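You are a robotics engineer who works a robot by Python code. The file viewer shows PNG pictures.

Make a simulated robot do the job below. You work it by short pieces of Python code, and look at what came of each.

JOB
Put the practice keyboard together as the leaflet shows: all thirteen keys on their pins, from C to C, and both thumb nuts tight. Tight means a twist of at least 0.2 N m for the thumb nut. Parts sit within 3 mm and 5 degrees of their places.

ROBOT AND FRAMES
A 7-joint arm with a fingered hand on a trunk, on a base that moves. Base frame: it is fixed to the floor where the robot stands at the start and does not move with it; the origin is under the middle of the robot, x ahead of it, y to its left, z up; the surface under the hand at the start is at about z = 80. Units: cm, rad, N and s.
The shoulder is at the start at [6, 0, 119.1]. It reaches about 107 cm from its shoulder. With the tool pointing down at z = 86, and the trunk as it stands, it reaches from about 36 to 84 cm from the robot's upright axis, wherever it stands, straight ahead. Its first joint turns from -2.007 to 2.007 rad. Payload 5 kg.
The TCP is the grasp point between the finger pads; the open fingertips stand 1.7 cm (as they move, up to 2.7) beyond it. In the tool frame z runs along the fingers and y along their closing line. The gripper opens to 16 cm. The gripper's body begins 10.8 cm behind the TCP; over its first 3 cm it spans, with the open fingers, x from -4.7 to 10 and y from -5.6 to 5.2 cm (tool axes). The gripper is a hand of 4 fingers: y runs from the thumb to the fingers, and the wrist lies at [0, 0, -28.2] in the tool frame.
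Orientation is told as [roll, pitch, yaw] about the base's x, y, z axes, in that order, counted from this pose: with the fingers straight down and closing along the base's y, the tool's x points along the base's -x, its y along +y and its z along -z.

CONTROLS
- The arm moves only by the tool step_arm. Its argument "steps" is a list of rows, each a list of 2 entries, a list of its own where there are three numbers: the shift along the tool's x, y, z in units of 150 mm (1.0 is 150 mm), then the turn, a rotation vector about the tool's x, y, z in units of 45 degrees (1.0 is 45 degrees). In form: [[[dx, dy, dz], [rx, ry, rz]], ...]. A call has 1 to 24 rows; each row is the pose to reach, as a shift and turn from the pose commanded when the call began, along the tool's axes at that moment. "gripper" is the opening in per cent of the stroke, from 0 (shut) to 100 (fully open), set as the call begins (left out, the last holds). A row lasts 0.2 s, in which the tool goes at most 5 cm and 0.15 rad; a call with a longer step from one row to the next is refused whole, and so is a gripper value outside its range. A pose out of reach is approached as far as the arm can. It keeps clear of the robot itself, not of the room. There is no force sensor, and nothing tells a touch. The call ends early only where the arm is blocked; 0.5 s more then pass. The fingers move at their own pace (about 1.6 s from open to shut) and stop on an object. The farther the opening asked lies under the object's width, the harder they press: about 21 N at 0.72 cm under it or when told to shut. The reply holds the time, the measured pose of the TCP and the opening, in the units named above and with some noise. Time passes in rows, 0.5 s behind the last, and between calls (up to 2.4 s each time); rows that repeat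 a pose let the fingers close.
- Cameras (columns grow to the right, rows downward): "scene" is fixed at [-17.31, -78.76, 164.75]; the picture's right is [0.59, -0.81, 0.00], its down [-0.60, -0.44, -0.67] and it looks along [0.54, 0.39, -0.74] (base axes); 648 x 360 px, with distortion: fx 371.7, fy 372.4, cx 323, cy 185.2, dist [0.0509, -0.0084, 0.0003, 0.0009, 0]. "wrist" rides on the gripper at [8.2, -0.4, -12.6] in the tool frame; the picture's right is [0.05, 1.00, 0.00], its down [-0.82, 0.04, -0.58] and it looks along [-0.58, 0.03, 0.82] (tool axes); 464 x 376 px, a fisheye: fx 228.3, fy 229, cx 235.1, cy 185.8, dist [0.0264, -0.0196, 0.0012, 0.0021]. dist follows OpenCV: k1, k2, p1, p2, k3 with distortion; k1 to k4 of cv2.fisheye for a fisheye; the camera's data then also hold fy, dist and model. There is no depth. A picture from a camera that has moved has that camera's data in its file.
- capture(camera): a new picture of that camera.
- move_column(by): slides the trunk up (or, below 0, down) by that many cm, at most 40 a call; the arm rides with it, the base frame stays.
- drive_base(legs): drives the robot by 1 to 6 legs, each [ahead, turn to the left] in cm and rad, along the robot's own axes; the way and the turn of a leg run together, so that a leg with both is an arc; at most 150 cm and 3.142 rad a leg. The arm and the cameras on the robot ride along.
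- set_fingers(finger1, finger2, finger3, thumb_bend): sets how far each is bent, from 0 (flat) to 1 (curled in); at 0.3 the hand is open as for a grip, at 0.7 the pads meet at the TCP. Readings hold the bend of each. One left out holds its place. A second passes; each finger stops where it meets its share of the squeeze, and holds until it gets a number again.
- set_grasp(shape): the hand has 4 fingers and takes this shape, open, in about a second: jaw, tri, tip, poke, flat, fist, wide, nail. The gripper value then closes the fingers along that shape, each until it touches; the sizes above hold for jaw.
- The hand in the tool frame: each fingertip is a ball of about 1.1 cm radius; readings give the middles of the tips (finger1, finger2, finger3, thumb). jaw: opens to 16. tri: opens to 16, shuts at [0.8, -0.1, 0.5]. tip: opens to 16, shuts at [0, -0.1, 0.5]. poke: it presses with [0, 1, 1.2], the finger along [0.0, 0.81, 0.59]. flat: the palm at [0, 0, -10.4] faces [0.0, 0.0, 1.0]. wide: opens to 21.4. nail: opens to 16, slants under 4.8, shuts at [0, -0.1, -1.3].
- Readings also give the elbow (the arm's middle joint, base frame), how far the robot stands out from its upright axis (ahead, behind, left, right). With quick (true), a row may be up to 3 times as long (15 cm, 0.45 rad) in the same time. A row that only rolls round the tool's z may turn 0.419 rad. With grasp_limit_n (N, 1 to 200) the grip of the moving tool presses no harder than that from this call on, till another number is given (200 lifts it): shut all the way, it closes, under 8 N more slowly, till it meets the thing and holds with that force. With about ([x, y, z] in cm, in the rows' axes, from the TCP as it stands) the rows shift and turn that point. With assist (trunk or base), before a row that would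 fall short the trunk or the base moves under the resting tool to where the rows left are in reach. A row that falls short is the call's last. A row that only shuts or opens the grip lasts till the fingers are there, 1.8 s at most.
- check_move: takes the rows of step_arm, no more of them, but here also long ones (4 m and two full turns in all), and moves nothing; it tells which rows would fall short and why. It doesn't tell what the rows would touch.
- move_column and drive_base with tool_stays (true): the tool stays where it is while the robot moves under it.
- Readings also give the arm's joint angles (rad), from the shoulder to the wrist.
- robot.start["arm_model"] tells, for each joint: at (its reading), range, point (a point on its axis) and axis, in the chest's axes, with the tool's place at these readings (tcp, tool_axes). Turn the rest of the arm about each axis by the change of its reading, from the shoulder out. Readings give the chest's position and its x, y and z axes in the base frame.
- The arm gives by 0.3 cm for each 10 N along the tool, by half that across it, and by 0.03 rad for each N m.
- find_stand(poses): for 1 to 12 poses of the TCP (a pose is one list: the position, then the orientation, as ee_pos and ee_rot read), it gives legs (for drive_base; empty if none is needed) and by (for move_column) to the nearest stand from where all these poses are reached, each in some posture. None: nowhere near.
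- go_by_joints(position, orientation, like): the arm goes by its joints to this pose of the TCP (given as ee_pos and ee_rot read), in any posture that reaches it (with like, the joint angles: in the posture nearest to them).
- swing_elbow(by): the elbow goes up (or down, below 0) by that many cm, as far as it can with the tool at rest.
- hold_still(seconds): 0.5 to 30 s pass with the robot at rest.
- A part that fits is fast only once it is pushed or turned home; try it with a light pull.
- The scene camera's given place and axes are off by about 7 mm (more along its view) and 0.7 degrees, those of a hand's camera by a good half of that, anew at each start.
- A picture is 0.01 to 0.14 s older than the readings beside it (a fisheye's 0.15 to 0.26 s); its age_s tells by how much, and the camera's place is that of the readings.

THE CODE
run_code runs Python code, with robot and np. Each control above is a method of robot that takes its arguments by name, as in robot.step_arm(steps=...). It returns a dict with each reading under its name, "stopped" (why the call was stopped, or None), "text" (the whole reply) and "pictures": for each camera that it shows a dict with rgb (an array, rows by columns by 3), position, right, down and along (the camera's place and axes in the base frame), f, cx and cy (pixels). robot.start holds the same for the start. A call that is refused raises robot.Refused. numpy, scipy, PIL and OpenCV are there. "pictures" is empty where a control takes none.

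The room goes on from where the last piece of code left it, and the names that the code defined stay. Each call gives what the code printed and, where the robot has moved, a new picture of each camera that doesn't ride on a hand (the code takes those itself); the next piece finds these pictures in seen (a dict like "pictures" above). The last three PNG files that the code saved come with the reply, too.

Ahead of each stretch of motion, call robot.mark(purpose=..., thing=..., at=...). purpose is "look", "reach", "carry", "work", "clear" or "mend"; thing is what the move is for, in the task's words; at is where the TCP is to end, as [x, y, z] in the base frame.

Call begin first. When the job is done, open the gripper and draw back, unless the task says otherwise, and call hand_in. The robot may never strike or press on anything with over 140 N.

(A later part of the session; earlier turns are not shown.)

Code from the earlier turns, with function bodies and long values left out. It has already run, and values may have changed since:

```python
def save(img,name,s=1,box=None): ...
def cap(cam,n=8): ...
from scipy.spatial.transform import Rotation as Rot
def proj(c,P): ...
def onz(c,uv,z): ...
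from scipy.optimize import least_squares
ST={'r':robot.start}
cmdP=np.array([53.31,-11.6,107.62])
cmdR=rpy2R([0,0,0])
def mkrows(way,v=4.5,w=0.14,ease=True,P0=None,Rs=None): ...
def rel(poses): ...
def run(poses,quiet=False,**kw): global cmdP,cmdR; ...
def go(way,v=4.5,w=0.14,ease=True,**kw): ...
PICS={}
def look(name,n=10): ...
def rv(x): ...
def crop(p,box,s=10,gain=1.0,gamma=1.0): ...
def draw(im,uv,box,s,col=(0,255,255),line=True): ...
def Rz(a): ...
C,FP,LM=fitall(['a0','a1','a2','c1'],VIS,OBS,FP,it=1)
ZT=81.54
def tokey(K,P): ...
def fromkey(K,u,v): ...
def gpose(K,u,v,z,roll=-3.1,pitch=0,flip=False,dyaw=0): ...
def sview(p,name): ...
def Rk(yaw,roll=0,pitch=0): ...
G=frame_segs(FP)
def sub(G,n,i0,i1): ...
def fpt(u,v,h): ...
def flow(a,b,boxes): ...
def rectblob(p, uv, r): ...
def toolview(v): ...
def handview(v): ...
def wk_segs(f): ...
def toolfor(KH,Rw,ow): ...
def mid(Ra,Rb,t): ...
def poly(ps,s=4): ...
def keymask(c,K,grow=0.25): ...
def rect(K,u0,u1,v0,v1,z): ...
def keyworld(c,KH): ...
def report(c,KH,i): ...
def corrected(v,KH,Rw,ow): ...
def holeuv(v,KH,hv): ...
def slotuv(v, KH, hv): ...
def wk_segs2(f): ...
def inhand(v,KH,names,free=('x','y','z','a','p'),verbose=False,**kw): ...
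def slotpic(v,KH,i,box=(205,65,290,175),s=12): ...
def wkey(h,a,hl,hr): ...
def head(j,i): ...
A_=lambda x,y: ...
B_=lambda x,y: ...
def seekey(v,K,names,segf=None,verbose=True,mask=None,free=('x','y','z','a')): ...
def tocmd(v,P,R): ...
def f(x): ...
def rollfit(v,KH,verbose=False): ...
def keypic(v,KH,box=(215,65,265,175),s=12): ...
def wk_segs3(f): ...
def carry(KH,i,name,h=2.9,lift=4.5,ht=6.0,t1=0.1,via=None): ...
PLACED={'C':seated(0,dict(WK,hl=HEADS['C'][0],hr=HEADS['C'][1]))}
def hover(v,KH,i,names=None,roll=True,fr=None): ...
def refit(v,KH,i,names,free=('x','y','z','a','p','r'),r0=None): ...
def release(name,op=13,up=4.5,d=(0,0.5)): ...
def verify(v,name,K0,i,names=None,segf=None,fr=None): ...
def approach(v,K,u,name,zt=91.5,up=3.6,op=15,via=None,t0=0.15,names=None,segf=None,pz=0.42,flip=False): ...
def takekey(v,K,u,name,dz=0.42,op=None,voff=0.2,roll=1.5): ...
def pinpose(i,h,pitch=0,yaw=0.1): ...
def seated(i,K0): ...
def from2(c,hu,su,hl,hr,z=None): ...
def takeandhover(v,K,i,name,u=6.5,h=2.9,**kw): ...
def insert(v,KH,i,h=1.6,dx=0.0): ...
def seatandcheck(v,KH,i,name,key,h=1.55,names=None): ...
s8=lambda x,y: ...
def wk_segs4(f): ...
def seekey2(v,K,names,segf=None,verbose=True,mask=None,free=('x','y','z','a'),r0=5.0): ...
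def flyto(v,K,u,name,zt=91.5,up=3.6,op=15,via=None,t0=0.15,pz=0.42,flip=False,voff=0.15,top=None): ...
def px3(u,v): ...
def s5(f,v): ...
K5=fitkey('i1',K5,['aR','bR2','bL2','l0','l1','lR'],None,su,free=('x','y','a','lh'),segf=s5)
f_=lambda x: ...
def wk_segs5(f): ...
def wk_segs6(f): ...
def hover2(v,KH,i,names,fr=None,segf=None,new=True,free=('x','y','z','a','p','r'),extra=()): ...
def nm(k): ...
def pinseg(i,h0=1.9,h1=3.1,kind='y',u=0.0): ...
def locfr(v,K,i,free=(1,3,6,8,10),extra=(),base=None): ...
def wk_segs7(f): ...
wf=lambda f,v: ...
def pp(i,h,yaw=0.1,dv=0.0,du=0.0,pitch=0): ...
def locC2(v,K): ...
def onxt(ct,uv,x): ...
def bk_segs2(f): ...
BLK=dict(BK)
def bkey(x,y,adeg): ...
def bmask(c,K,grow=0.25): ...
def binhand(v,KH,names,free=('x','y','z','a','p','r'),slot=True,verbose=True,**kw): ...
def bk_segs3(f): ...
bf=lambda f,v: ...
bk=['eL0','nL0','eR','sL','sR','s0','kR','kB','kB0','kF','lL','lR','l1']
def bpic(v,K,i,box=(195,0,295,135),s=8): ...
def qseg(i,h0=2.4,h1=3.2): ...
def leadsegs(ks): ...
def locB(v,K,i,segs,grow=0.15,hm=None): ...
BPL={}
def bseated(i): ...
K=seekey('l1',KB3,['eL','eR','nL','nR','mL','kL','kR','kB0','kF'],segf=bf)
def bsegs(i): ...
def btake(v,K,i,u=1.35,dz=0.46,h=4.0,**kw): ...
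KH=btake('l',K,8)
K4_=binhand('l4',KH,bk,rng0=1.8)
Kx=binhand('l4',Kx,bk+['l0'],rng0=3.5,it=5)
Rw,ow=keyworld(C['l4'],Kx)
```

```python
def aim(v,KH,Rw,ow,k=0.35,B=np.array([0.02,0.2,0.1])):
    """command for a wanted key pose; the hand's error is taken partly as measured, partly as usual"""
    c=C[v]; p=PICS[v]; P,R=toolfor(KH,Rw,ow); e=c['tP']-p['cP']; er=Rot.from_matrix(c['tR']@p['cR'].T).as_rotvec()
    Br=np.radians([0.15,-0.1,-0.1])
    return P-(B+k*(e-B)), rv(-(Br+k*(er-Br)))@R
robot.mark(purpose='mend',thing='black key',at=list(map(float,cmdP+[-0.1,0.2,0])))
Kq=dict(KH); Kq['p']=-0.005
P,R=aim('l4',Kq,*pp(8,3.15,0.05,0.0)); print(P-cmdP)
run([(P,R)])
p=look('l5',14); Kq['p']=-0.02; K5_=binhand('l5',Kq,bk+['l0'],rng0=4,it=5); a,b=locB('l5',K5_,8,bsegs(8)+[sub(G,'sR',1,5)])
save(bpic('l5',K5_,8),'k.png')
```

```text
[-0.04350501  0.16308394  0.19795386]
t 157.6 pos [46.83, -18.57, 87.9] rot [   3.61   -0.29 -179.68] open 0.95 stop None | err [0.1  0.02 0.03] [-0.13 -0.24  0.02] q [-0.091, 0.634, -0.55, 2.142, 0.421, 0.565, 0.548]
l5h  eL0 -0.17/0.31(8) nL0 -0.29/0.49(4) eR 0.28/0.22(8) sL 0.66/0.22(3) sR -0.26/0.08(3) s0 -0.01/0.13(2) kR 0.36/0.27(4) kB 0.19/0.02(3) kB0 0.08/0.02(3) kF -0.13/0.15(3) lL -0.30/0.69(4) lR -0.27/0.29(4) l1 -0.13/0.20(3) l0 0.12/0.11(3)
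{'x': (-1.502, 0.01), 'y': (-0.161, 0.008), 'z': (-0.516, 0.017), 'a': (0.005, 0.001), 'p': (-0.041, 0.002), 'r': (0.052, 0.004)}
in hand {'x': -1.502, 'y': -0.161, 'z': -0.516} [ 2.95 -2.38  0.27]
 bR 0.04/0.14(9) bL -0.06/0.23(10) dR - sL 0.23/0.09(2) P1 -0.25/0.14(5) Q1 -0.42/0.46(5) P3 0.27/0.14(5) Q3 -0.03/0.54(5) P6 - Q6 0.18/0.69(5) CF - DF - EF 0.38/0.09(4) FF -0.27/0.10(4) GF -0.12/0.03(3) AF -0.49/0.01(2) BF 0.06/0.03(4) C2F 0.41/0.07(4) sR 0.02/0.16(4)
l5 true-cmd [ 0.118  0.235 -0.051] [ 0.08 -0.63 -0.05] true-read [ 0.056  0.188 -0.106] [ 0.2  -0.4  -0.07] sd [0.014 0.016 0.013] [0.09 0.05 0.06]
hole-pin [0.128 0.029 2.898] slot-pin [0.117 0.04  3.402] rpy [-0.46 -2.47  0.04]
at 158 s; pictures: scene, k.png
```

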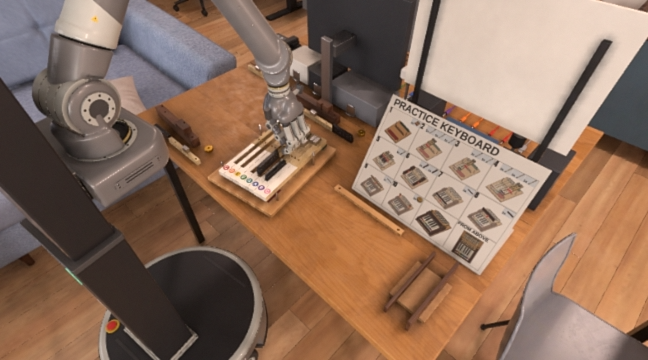

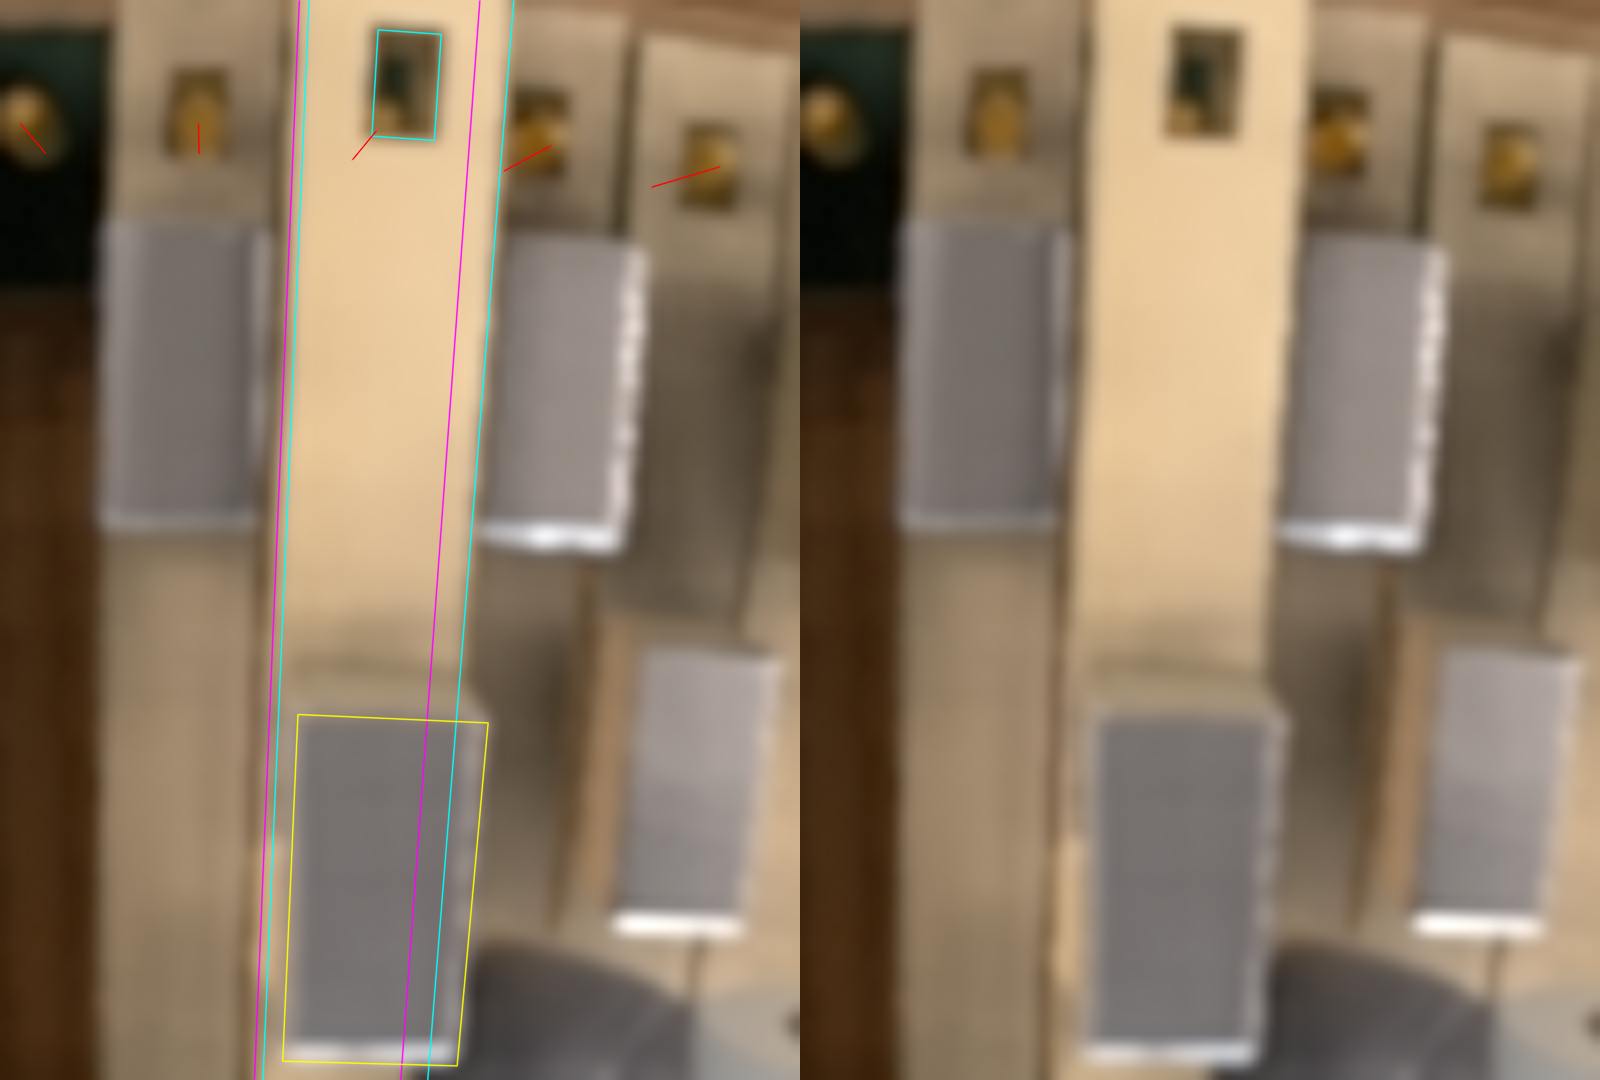

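```python
robot.mark(purpose='carry',thing='black key',at=list(map(float,cmdP+[0,0,-1.2])))
P,R=aim('l5',K5_,*pp(8,2.68,0.05,0.0),k=0.6); print(P-cmdP)
run([((P+cmdP)/2,mid(cmdR,R,0.5)),(P,R)])
p=look('l6',14); K6_=binhand('l6',K5_,bk+['l0'],rng0=3,it=4); a,b=locB('l6',K6_,8,bsegs(8)+[sub(G,'sR',1,5)])
save(bpic('l6',K6_,8),'k.png')
```

```text
[ 0.00966529 -0.04339148 -0.34057903]
t 158.3 pos [46.76, -18.63, 87.48] rot [   3.09   -3.09 -179.68] open 0.89 stop None | err [ 0.02  0.   -0.05] [-0.03  0.31 -0.01] q [-0.106, 0.668, -0.569, 2.101, 0.372, 0.637, 0.562]
l6h  eL0 -0.13/0.15(8) nL0 -0.08/0.14(4) eR 0.30/0.17(8) sL 0.60/0.12(3) sR -0.18/0.04(3) s0 -0.01/0.04(2) kR 0.35/0.27(6) kB 0.18/0.02(3) kB0 0.23/0.04(3) kF -0.14/0.05(3) lL -0.40/0.36(3) lR -0.26/0.15(4) l1 -0.06/0.26(3) l0 -0.13/0.71(3)
{'x': (-1.491, 0.009), 'y': (-0.123, 0.008), 'z': (-0.519, 0.018), 'a': (0.002, 0.001), 'p': (-0.04, 0.002), 'r': (0.045, 0.003)}
in hand {'x': -1.491, 'y': -0.123, 'z': -0.519} [ 2.6  -2.29  0.12]
 bR 0.11/0.04(8) bL 0.08/0.55(10) dR - sL 0.70/0.32(2) P1 -0.12/0.09(5) Q1 0.29/0.87(5) P3 0.13/0.15(5) Q3 -0.63/0.86(4) P6 - Q6 -0.21/0.21(5) CF - DF - EF 0.23/0.05(4) FF -0.38/0.04(4) GF -0.20/0.04(2) AF -0.32/0.07(2) BF 0.23/0.10(4) C2F 0.43/0.12(4) sR -0.37/0.01(2)
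l6 true-cmd [0.091 0.265 0.017] [-0.18 -0.78  0.11] true-read [0.042 0.2   0.087] [-0.15 -1.09  0.13] sd [0.024 0.014 0.016] [0.09 0.06 0.11]
hole-pin [0.037 0.044 2.673] slot-pin [0.036 0.058 2.73 ] rpy [-0.65 -0.28  0.07]
at 158 s; pictures: scene, k.png
```

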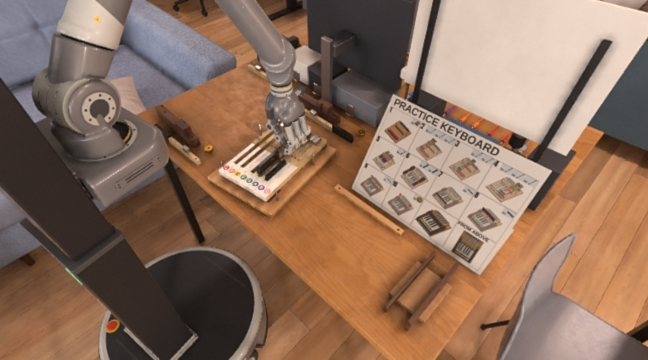

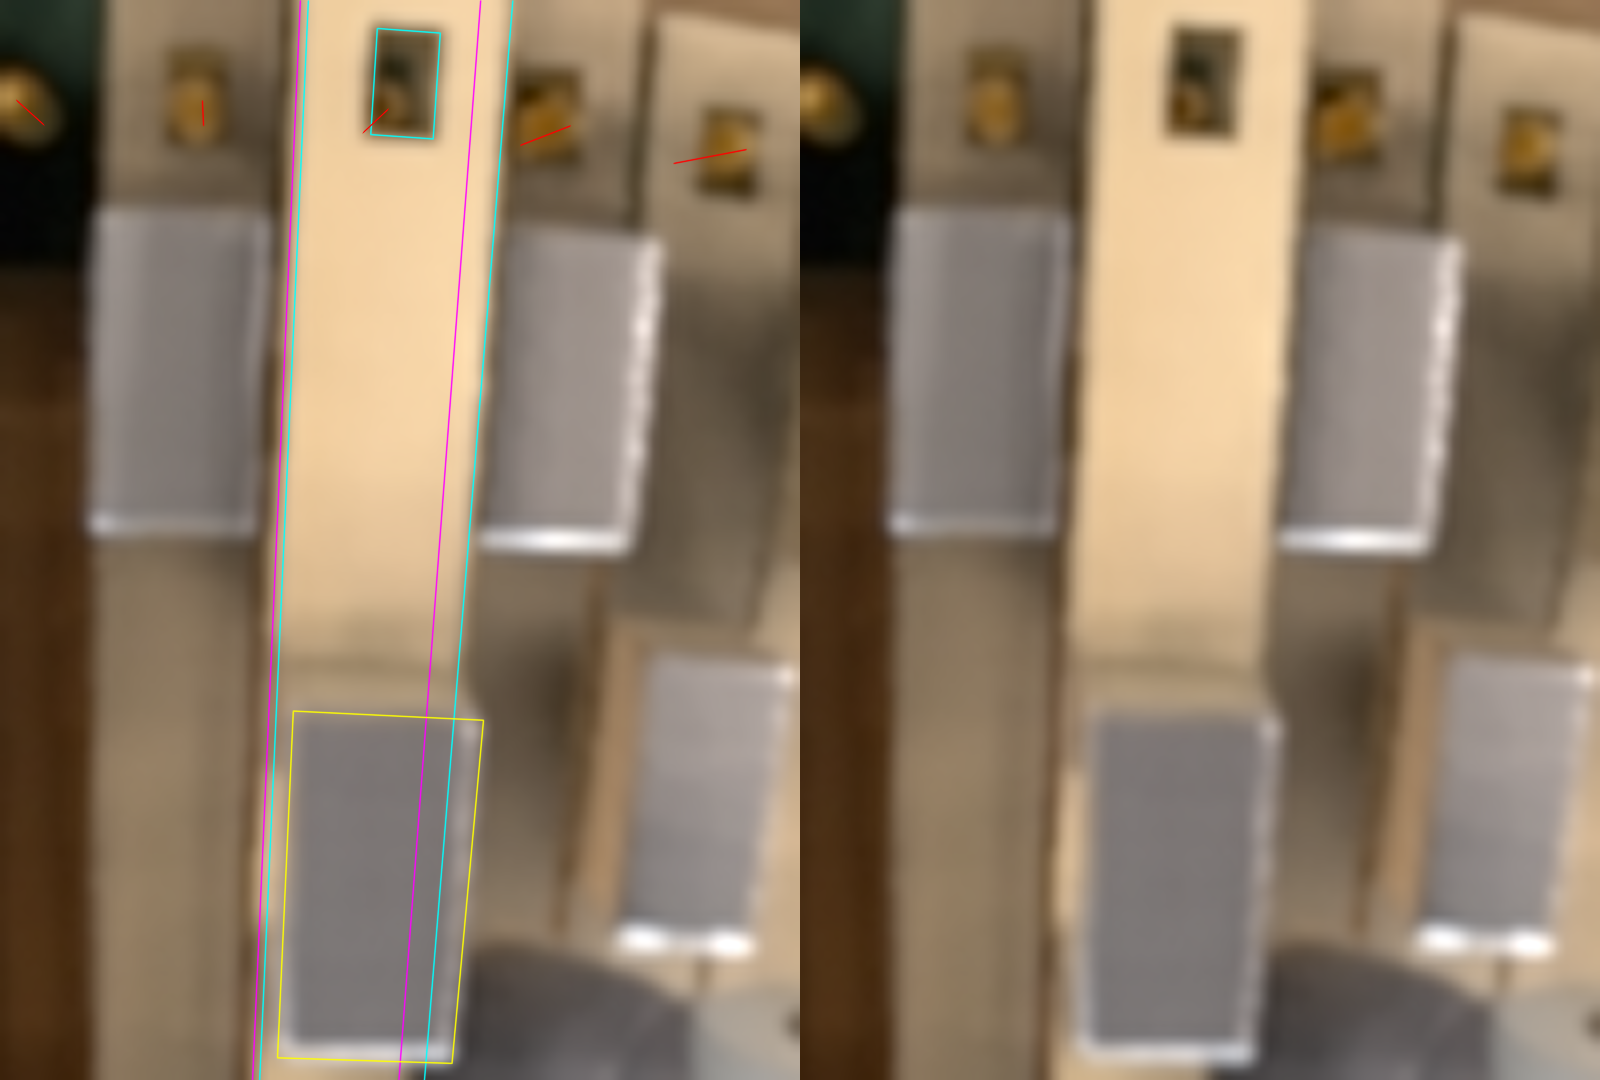

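```python
def bfinish(v,v2,K,i,drop=1.05,d=(0,0),segs=None,names=None,hmax=1.98):
    P0=cmdP.copy(); run([(P0+[d[0],d[1],-x],cmdR) for x in (drop*0.3,drop*0.65,drop)])
    p=look(v,14); K2=binhand(v,K,names or bk+['l0'],rng0=3,it=4,verbose=False); a,b=locB(v,K2,i,segs or bsegs(i)+[sub(G,'sR',1,5)])
    ok=abs(K2['p']-K['p'])<0.02 and a[2]<hmax and b[2]<hmax+0.08 and max(abs(a[0]),abs(a[1]),abs(b[1]))<0.16
    print('ok',ok)
    if ok:
        P0=cmdP.copy(); robot.mark(purpose='clear',thing='black key',at=list(map(float,P0+[0,0,4.8])))
        run([(P0,cmdR),(P0+[0,0,0.15],cmdR),(P0+[0,0,0.9],cmdR),(P0+[0,0,2.8],cmdR),(P0+[0,0,4.8],cmdR)],gripper=13)
        p=look(v2,12); BPL[i]=bseated(i)
    else: save(bpic(v,K2,i),'k.png')
    save(p['rgb'],'w.png',3); return K2
K7_=bfinish('l7','l8',K6_,8,drop=1.1,d=(-0.02,-0.01))
```

```text
t 159.1 pos [46.79, -18.7, 86.75] rot [   3.09   -3.04 -179.74] open 0.9 stop None | err [ 0.07 -0.06  0.32] [-0.02  0.26 -0.07] q [-0.093, 0.688, -0.552, 2.098, 0.393, 0.618, 0.555]
in hand {'x': -1.491, 'y': -0.114, 'z': -0.516} [ 2.48 -2.29  0.05]
 bR 0.09/0.20(9) bL -0.05/0.25(8) dR - sL 0.04/0.26(2) P1 -0.44/0.14(5) Q1 0.18/0.13(5) P3 0.04/0.10(5) Q3 0.47/0.17(5) P6 - Q6 -1.56/0.03(5) CF - DF - EF 0.32/0.12(4) FF -0.32/0.11(4) GF -0.22/0.04(2) AF -0.44/0.09(2) BF 0.22/0.14(4) C2F 0.31/0.08(4) sR 0.05/0.05(4)
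l7 true-cmd [0.15  0.195 0.331] [ 0.14 -0.02 -0.11] true-read [0.03  0.17  0.066] [ 0.17 -0.28 -0.04] sd [0.012 0.016 0.014] [0.09 0.05 0.07]
hole-pin [ 0.044 -0.013  1.909] slot-pin [ 0.043 -0.056  1.812] rpy [-0.44  0.47 -0.21]
ok True
t 161.4 pos [46.64, -18.65, 91.18] rot [   3.15   -2.81 -179.68] open 1.96 stop None | err [-0.08 -0.01 -0.05] [-0.08  0.03 -0.01] q [-0.157, 0.592, -0.632, 2.11, 0.291, 0.712, 0.585]
at 161 s; pictures: scene, w.png
```

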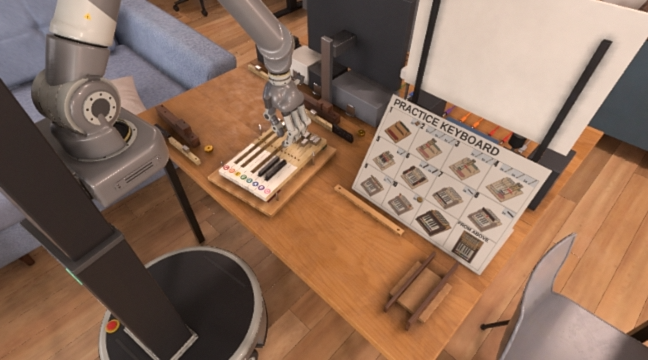

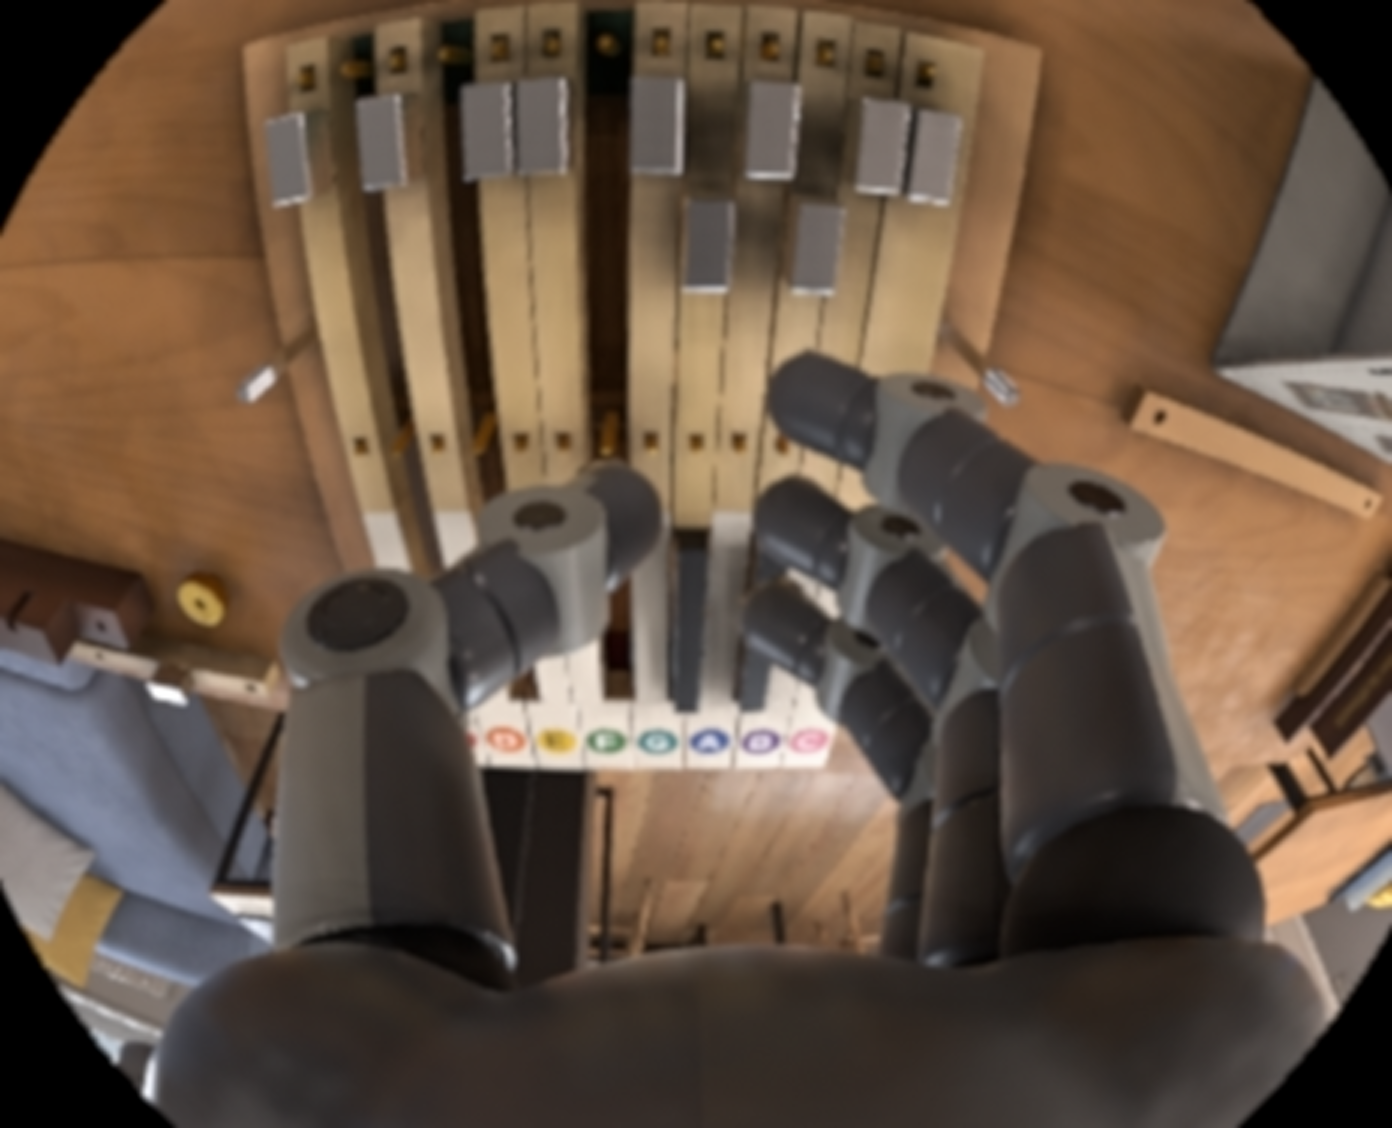

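```python
c=C['i1']
K5=dict(BLK,x=K5['x'],y=K5['y'],a=K5['a'],z=81.6)
for q in [(1165,5),(1140,130),(1105,330),(1082,445)]:
    print('box foot',np.round(tokey(K5,onz(c,px3(*q),79.8)),2))
ps=cap('scene',10); cs=sview(ps,'S10')
box=np.array((225,20,400,150)); im=crop(ps,box,8,1.5,0.7)
for u in (-12,-6,0,6,12):
    for v_,col in ((0,(0,255,255)),(-5,(255,0,0)),(-7,(255,255,0))):
        xy=fromkey(K5,u,v_); draw(im,proj(cs,[[xy[0],xy[1],79.75]]),box,8,col,line=False)
save(im,'s.png')
save(crop(PICS['i2'],(250,0,464,376),3,1.6,0.7),'k.png')
print([v for v in PICS if v[0] in 'ef'])
save(np.hstack([crop(PICS[v],(232,0,464,376),3,1.6,0.7) for v in ('f1','i1')]),'w.png')
```

```text
box foot [14.93 -6.8 ]
box foot [10.83 -6.45]
box foot [ 4.59 -6.69]
box foot [ 0.66 -7.08]
['e1', 'e2', 'e3', 'e4', 'e5', 'f1', 'f2', 'f3', 'f4', 'f5']
at 161 s; pictures: s.png, k.png, w.png
```

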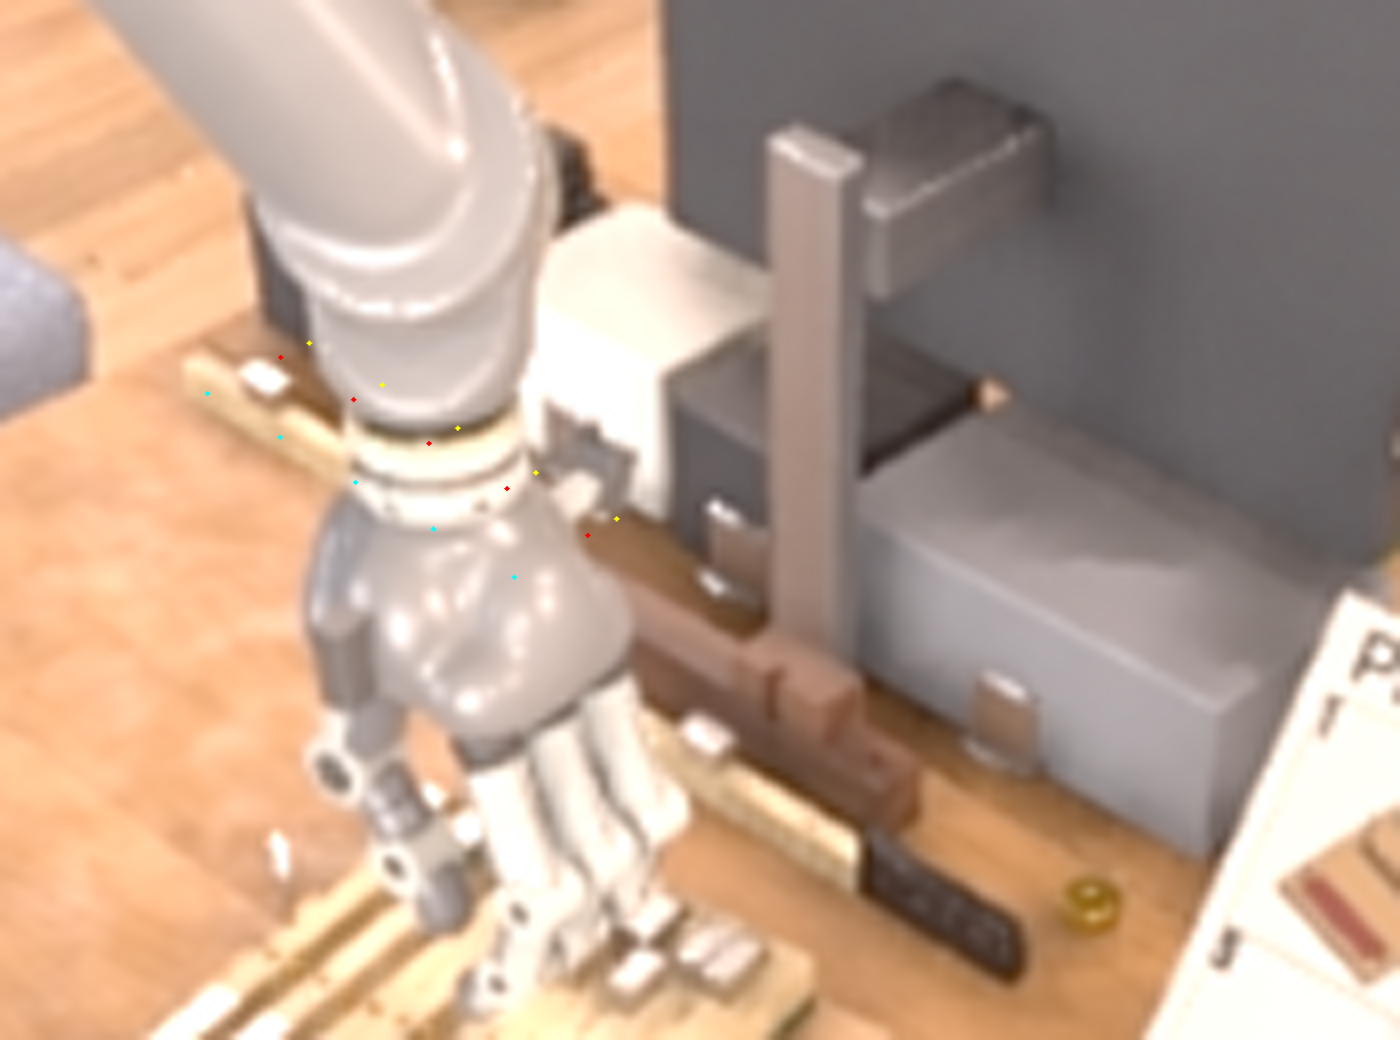

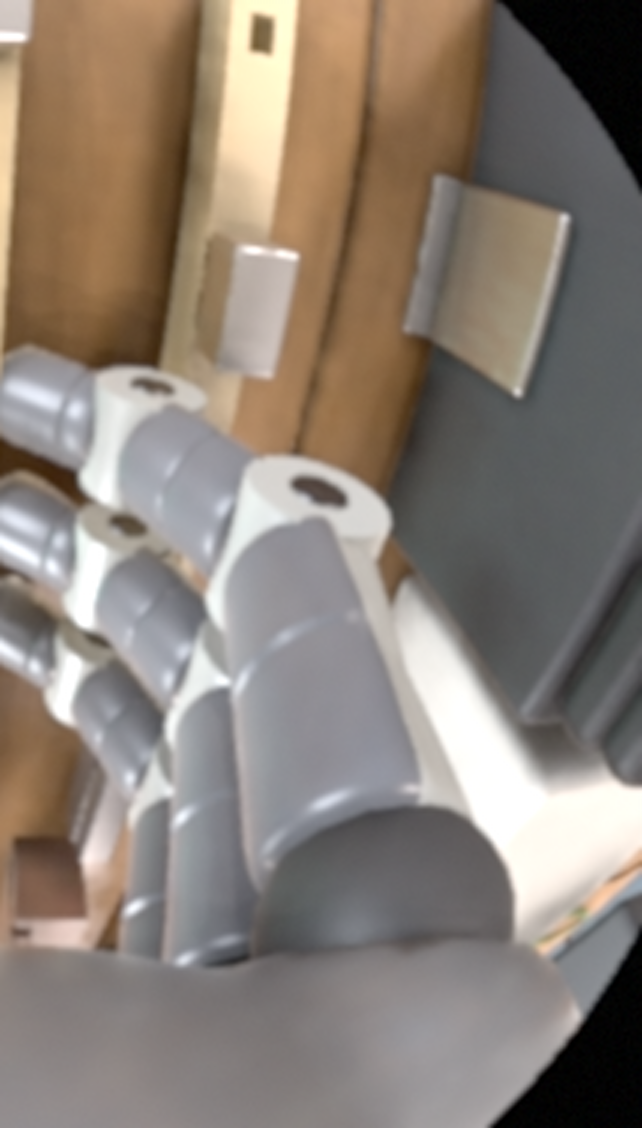

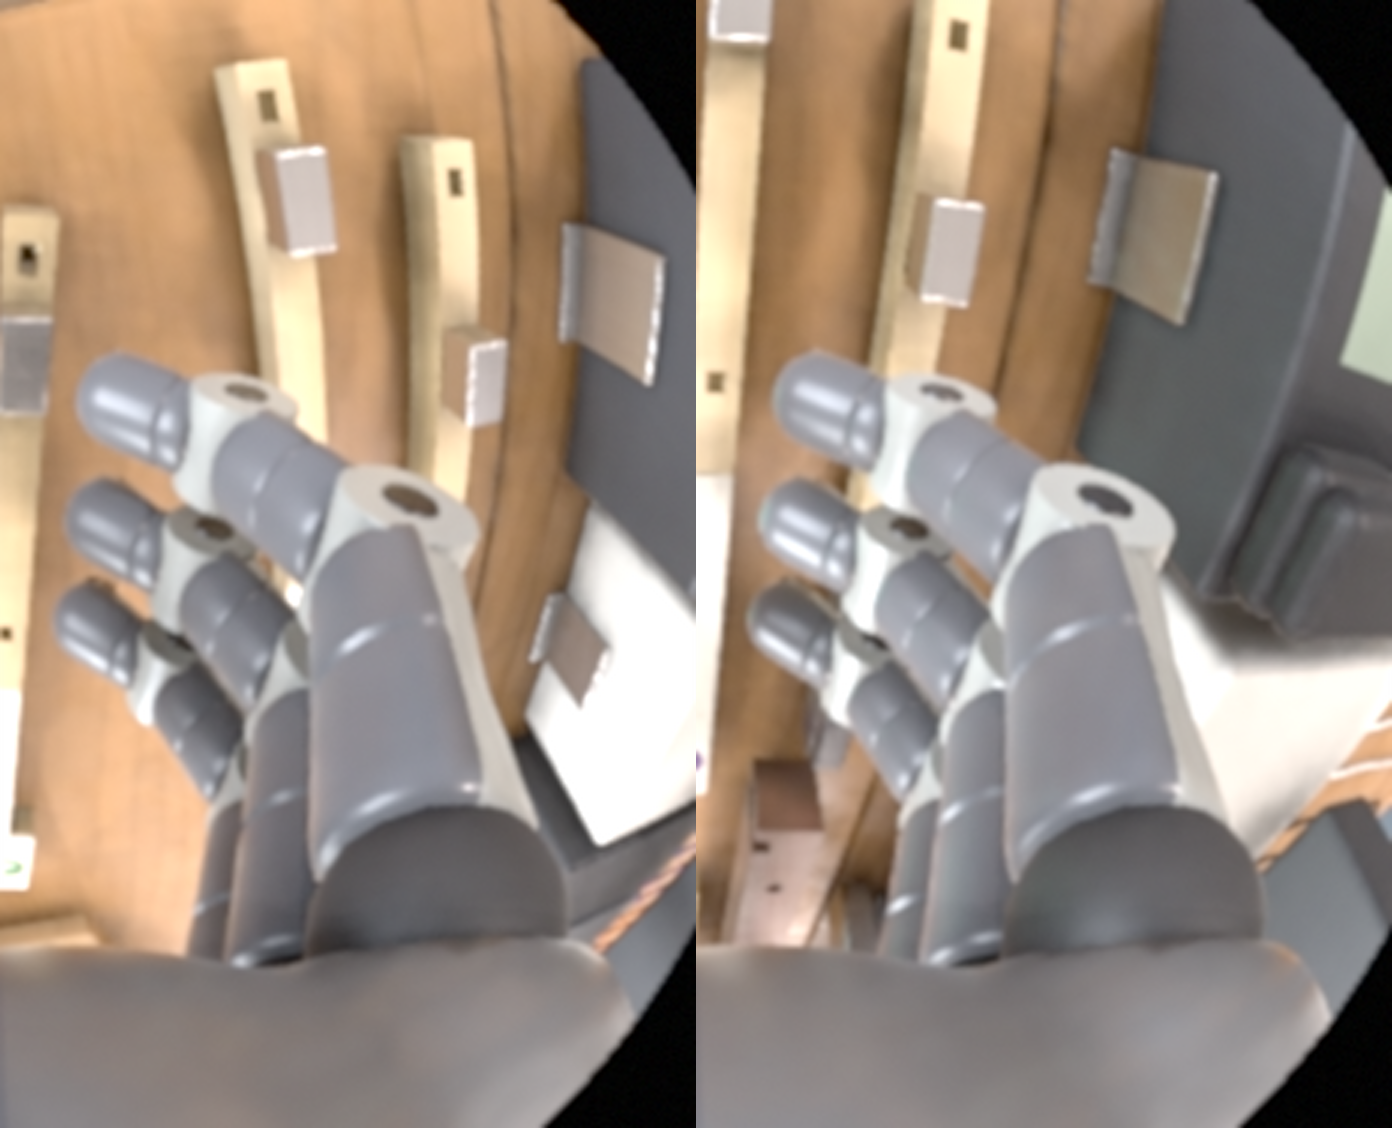

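```python
def flyb(v,K,u,voff=0.6,roll=-2.5,top=ZT,pz=0.42,up=3.6,op=14,side=1.5,zt=91.5,name='black key',via=None):
    P,R=gpose(K,u,voff,top+pz,roll=roll,dyaw=-0.7)
    robot.mark(purpose='reach',thing=name,at=list(map(float,P)))
    d=P-cmdP; d[2]=0; L=np.linalg.norm(d); d/=L; vd=Rz(K['a'])[:,1]
    way=[(np.r_[(cmdP+min(4,L/4)*d)[:2],max(zt,cmdP[2])],mid(cmdR,R,0.15))]+(via or [])+[(np.r_[(P-2.0*d+side*vd)[:2],P[2]+up+3.0],mid(cmdR,R,0.96)),(P+[0,0,up],R)]
    go(way,v=[4]*(len(way)-1)+[2.2],gripper=op)
    p=look(v,12); save(p['rgb'],'w.png',3)
K5['z']=ZT
P,R=gpose(K5,1.35,0.25,ZT+0.42,roll=-2.5,dyaw=-0.7)
t=robot.check_move(steps=rel(mkrows([(P+[0,0,9],R),(P,R)],v=12,w=0.4,ease=False)))['text']; print(t)
assert t.startswith('every row')
flyb('m1',K5,1.35)
K=seekey('m1',K5,['eL','eR','nL','nR','mL','kL','kR','kB0','kF'],segf=bf)
```

```text
every row is in reach
fingertips at the last pose, as now bent (base frame): [[81.1, 22.0, 81.4], [80.6, 19.1, 81.4], [80.0, 16.1, 81.5], [76.3, 19.7, 81.6]]
t 165.1 pos [78.1, 19.57, 85.61] rot [ 2.230e+00 -6.000e-02 -9.884e+01] open 2.12 stop None | err [-0.08  0.18  0.05] [-0.02  0.27 -0.02] q [-0.367, 1.208, -0.225, 0.883, -0.112, 1.215, -0.003]
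m1  eL 0.62/0.18(8) eR -0.41/0.09(8) nL 0.62/0.13(3) nR -0.51/0.11(3) mL 0.41/0.22(4) kL -0.07/0.34(6) kR -0.03/0.49(8) kB0 -0.18/0.07(3) kF 0.29/0.02(2)
{'x': (78.424, 0.008), 'y': (18.084, 0.045), 'z': (81.621, 0.062), 'a': (1.428, 0.001)}
moved by [-0.16  0.11  0.08] -0.07 holes apart 11.7
at 165 s; pictures: scene, w.png
```

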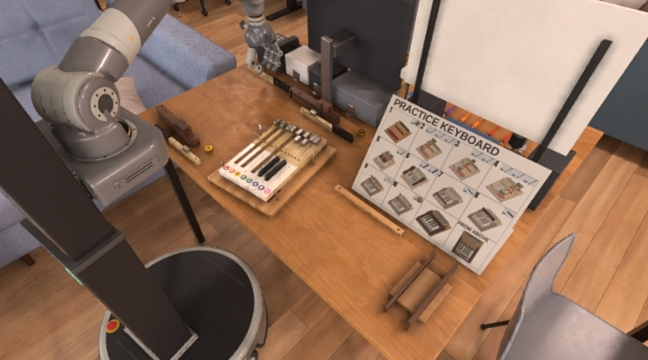

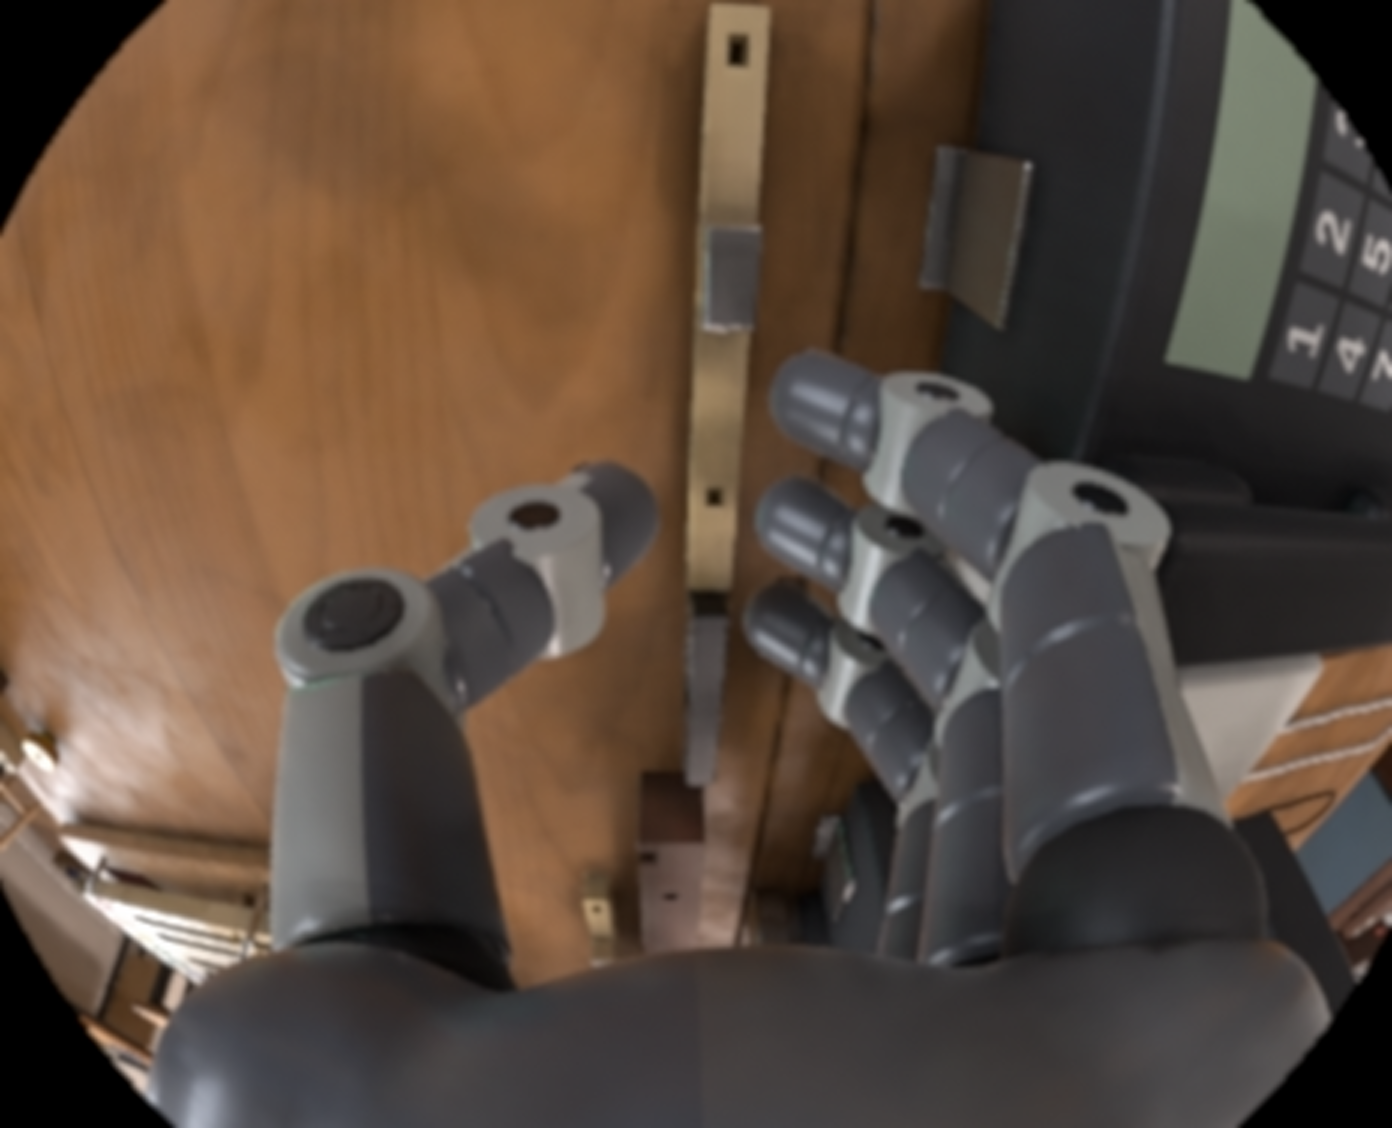

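```python
def lineK(K,views):
    # a line parallel to the key: solve (v,z) from its picture in several views
    def f(x):
        r=[]
        for v,qs in views.items():
            us=np.linspace(-10,20,300); P=np.array([np.r_[fromkey(K,u,x[0]),x[1]] for u in us]); uv=proj(C[v],P)
            for q in qs: r.append(np.min(np.linalg.norm(uv-px3(*q),axis=1)))
        return np.array(r)
    s=least_squares(f,[-7,87],diff_step=1e-3); return np.round(s.x,2),np.round(s.fun,1)
print(lineK(K,{'m1':[(1165,20),(1140,230),(1092,420)],'i1':[(1345,135),(1300,330),(1215,570)]}))
print([np.round(tokey(K,onz(C['m1'],px3(*q),79.8)),2) for q in [(990,20),(945,350),(922,288)]])
K['z']=81.56
```

```text
(array([-6.76, 87.51]), array([1.9, 0.5, 0.5, 0.4, 0.4, 3.1]))
[array([13.77, -6.68]), array([ 4.12, -6.71]), array([ 5.89, -5.67])]
at 165 s; pictures: none, as the robot has not moved
```

```python
def btake(v,K,i,u=1.4,dz=0.46,h=4.05,tk={},**kw):
    KH=takekey(v+'1',K,u,'black key',dz=dz,**tk)
    p=look(v+'2',10); KH['y']=-0.1; KH['r']=np.radians(3)
    KH=binhand(v+'2',KH,['eR','sL','sR','s0','kR','kB','kB0','kF','lL','lR','l1'],rng0=3.5,it=4)
    assert abs(KH['z']+0.42)<0.3 and abs(KH['r'])<0.15 and 0.5<ST['r']['opening']<1.2
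    KH['r']=0.4*KH['r']+0.6*np.radians(3.5); KH['a']=0.5*(KH['a']+0.01); KH['p']+=0.004; KH['y']=0.5*(KH['y']-0.13)
    r=carry(KH,i,'black key',h=h,ht=6.0,**kw)
    p=look(v+'3',14); save(p['rgb'],'w.png',3)
    KH=binhand(v+'3',KH,bk+['l0'],rng0=3.5,it=4); locB(v+'3',KH,i,bsegs(i)+[sub(G,'sR',1,5)]); save(bpic(v+'3',KH,i),'k.png')
    return KH
KH=btake('m',K,6,tk=dict(op=11,voff=0.25,roll=-2.0),t1=0.03)
```

```text
t 167.5 pos [78.43, 19.41, 82.01] rot [  2.29   0.   -98.78] open 0.73 stop None | err [-0.05  0.01 -0.01] [-0.06 -0.02  0.08] q [-0.356, 1.285, -0.218, 0.826, -0.101, 1.189, 0.009]
[0.69, 0.68, 0.68, 0.68] [[2.96, 1.34, 0.67], [-0.11, 1.43, 0.58], [-2.94, 1.43, 0.69], [0.04, -1.82, 0.43]]
m2h  eR -0.04/0.04(7) sL 0.28/0.15(3) sR -0.03/0.19(3) s0 -0.50/0.10(2) kR 0.19/0.43(8) kB -0.07/0.01(3) kB0 -0.06/0.04(3) kF 0.44/0.12(3) lL -0.61/0.43(4) lR 0.56/0.21(3) l1 0.51/0.08(3)
{'x': (-1.418, 0.02), 'y': (-0.011, 0.011), 'z': (-0.417, 0.029), 'a': (0.011, 0.001), 'p': (-0.006, 0.004), 'r': (0.046, 0.008)}
in hand {'x': -1.418, 'y': -0.011, 'z': -0.417} [ 2.66 -0.32  0.61]
t 171.5 pos [46.58, -16.05, 88.72] rot [ 2.8600e+00 -1.7000e-01  1.7991e+02] open 0.78 stop None | err [-0.11 -0.07 -0.09] [ 0.3   0.12 -0.21] q [-0.155, 0.602, -0.565, 2.175, 0.419, 0.576, 0.592]
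m3h  eL0 0.03/0.37(8) nL0 -0.65/0.53(4) eR 0.06/0.03(7) sL 0.27/0.10(3) sR -0.40/0.17(3) s0 0.03/0.12(2) kR 0.39/0.45(7) kB 0.14/0.05(3) kB0 0.14/0.03(3) kF -0.03/0.05(3) lL -0.17/0.79(3) lR -0.05/0.07(3) l1 -0.02/0.12(2) l0 0.02/0.06(3)
{'x': (-1.393, 0.009), 'y': (-0.12, 0.009), 'z': (-0.304, 0.017), 'a': (0.005, 0.001), 'p': (0.001, 0.002), 'r': (0.074, 0.004)}
in hand {'x': -1.393, 'y': -0.12, 'z': -0.304} [4.25 0.04 0.26]
 bR 0.05/0.13(9) bL -0.10/0.39(10) dR - sL 0.74/0.13(3) P1 -0.17/0.02(5) Q1 0.11/0.72(5) P3 - Q3 -0.11/0.19(5) CF 0.35/0.00(1) DF 0.26/0.06(4) EF -0.12/0.12(4) FF -0.30/0.09(2) GF -0.26/0.04(2) AF -0.26/0.11(4) BF 0.27/0.08(4) C2F 0.61/0.00(2) sR -0.02/0.19(4)
m3 true-cmd [-0.041  0.182 -0.108] [ 0.24 -0.05 -0.24] true-read [ 0.03   0.206 -0.058] [-0.06 -0.16 -0.03] sd [0.015 0.019 0.013] [0.09 0.06 0.06]
hole-pin [-0.018 -0.043  3.987] slot-pin [-0.019 -0.139  3.972] rpy [ 1.33  0.06 -0.47]
at 172 s; pictures: scene, w.png, k.png
```

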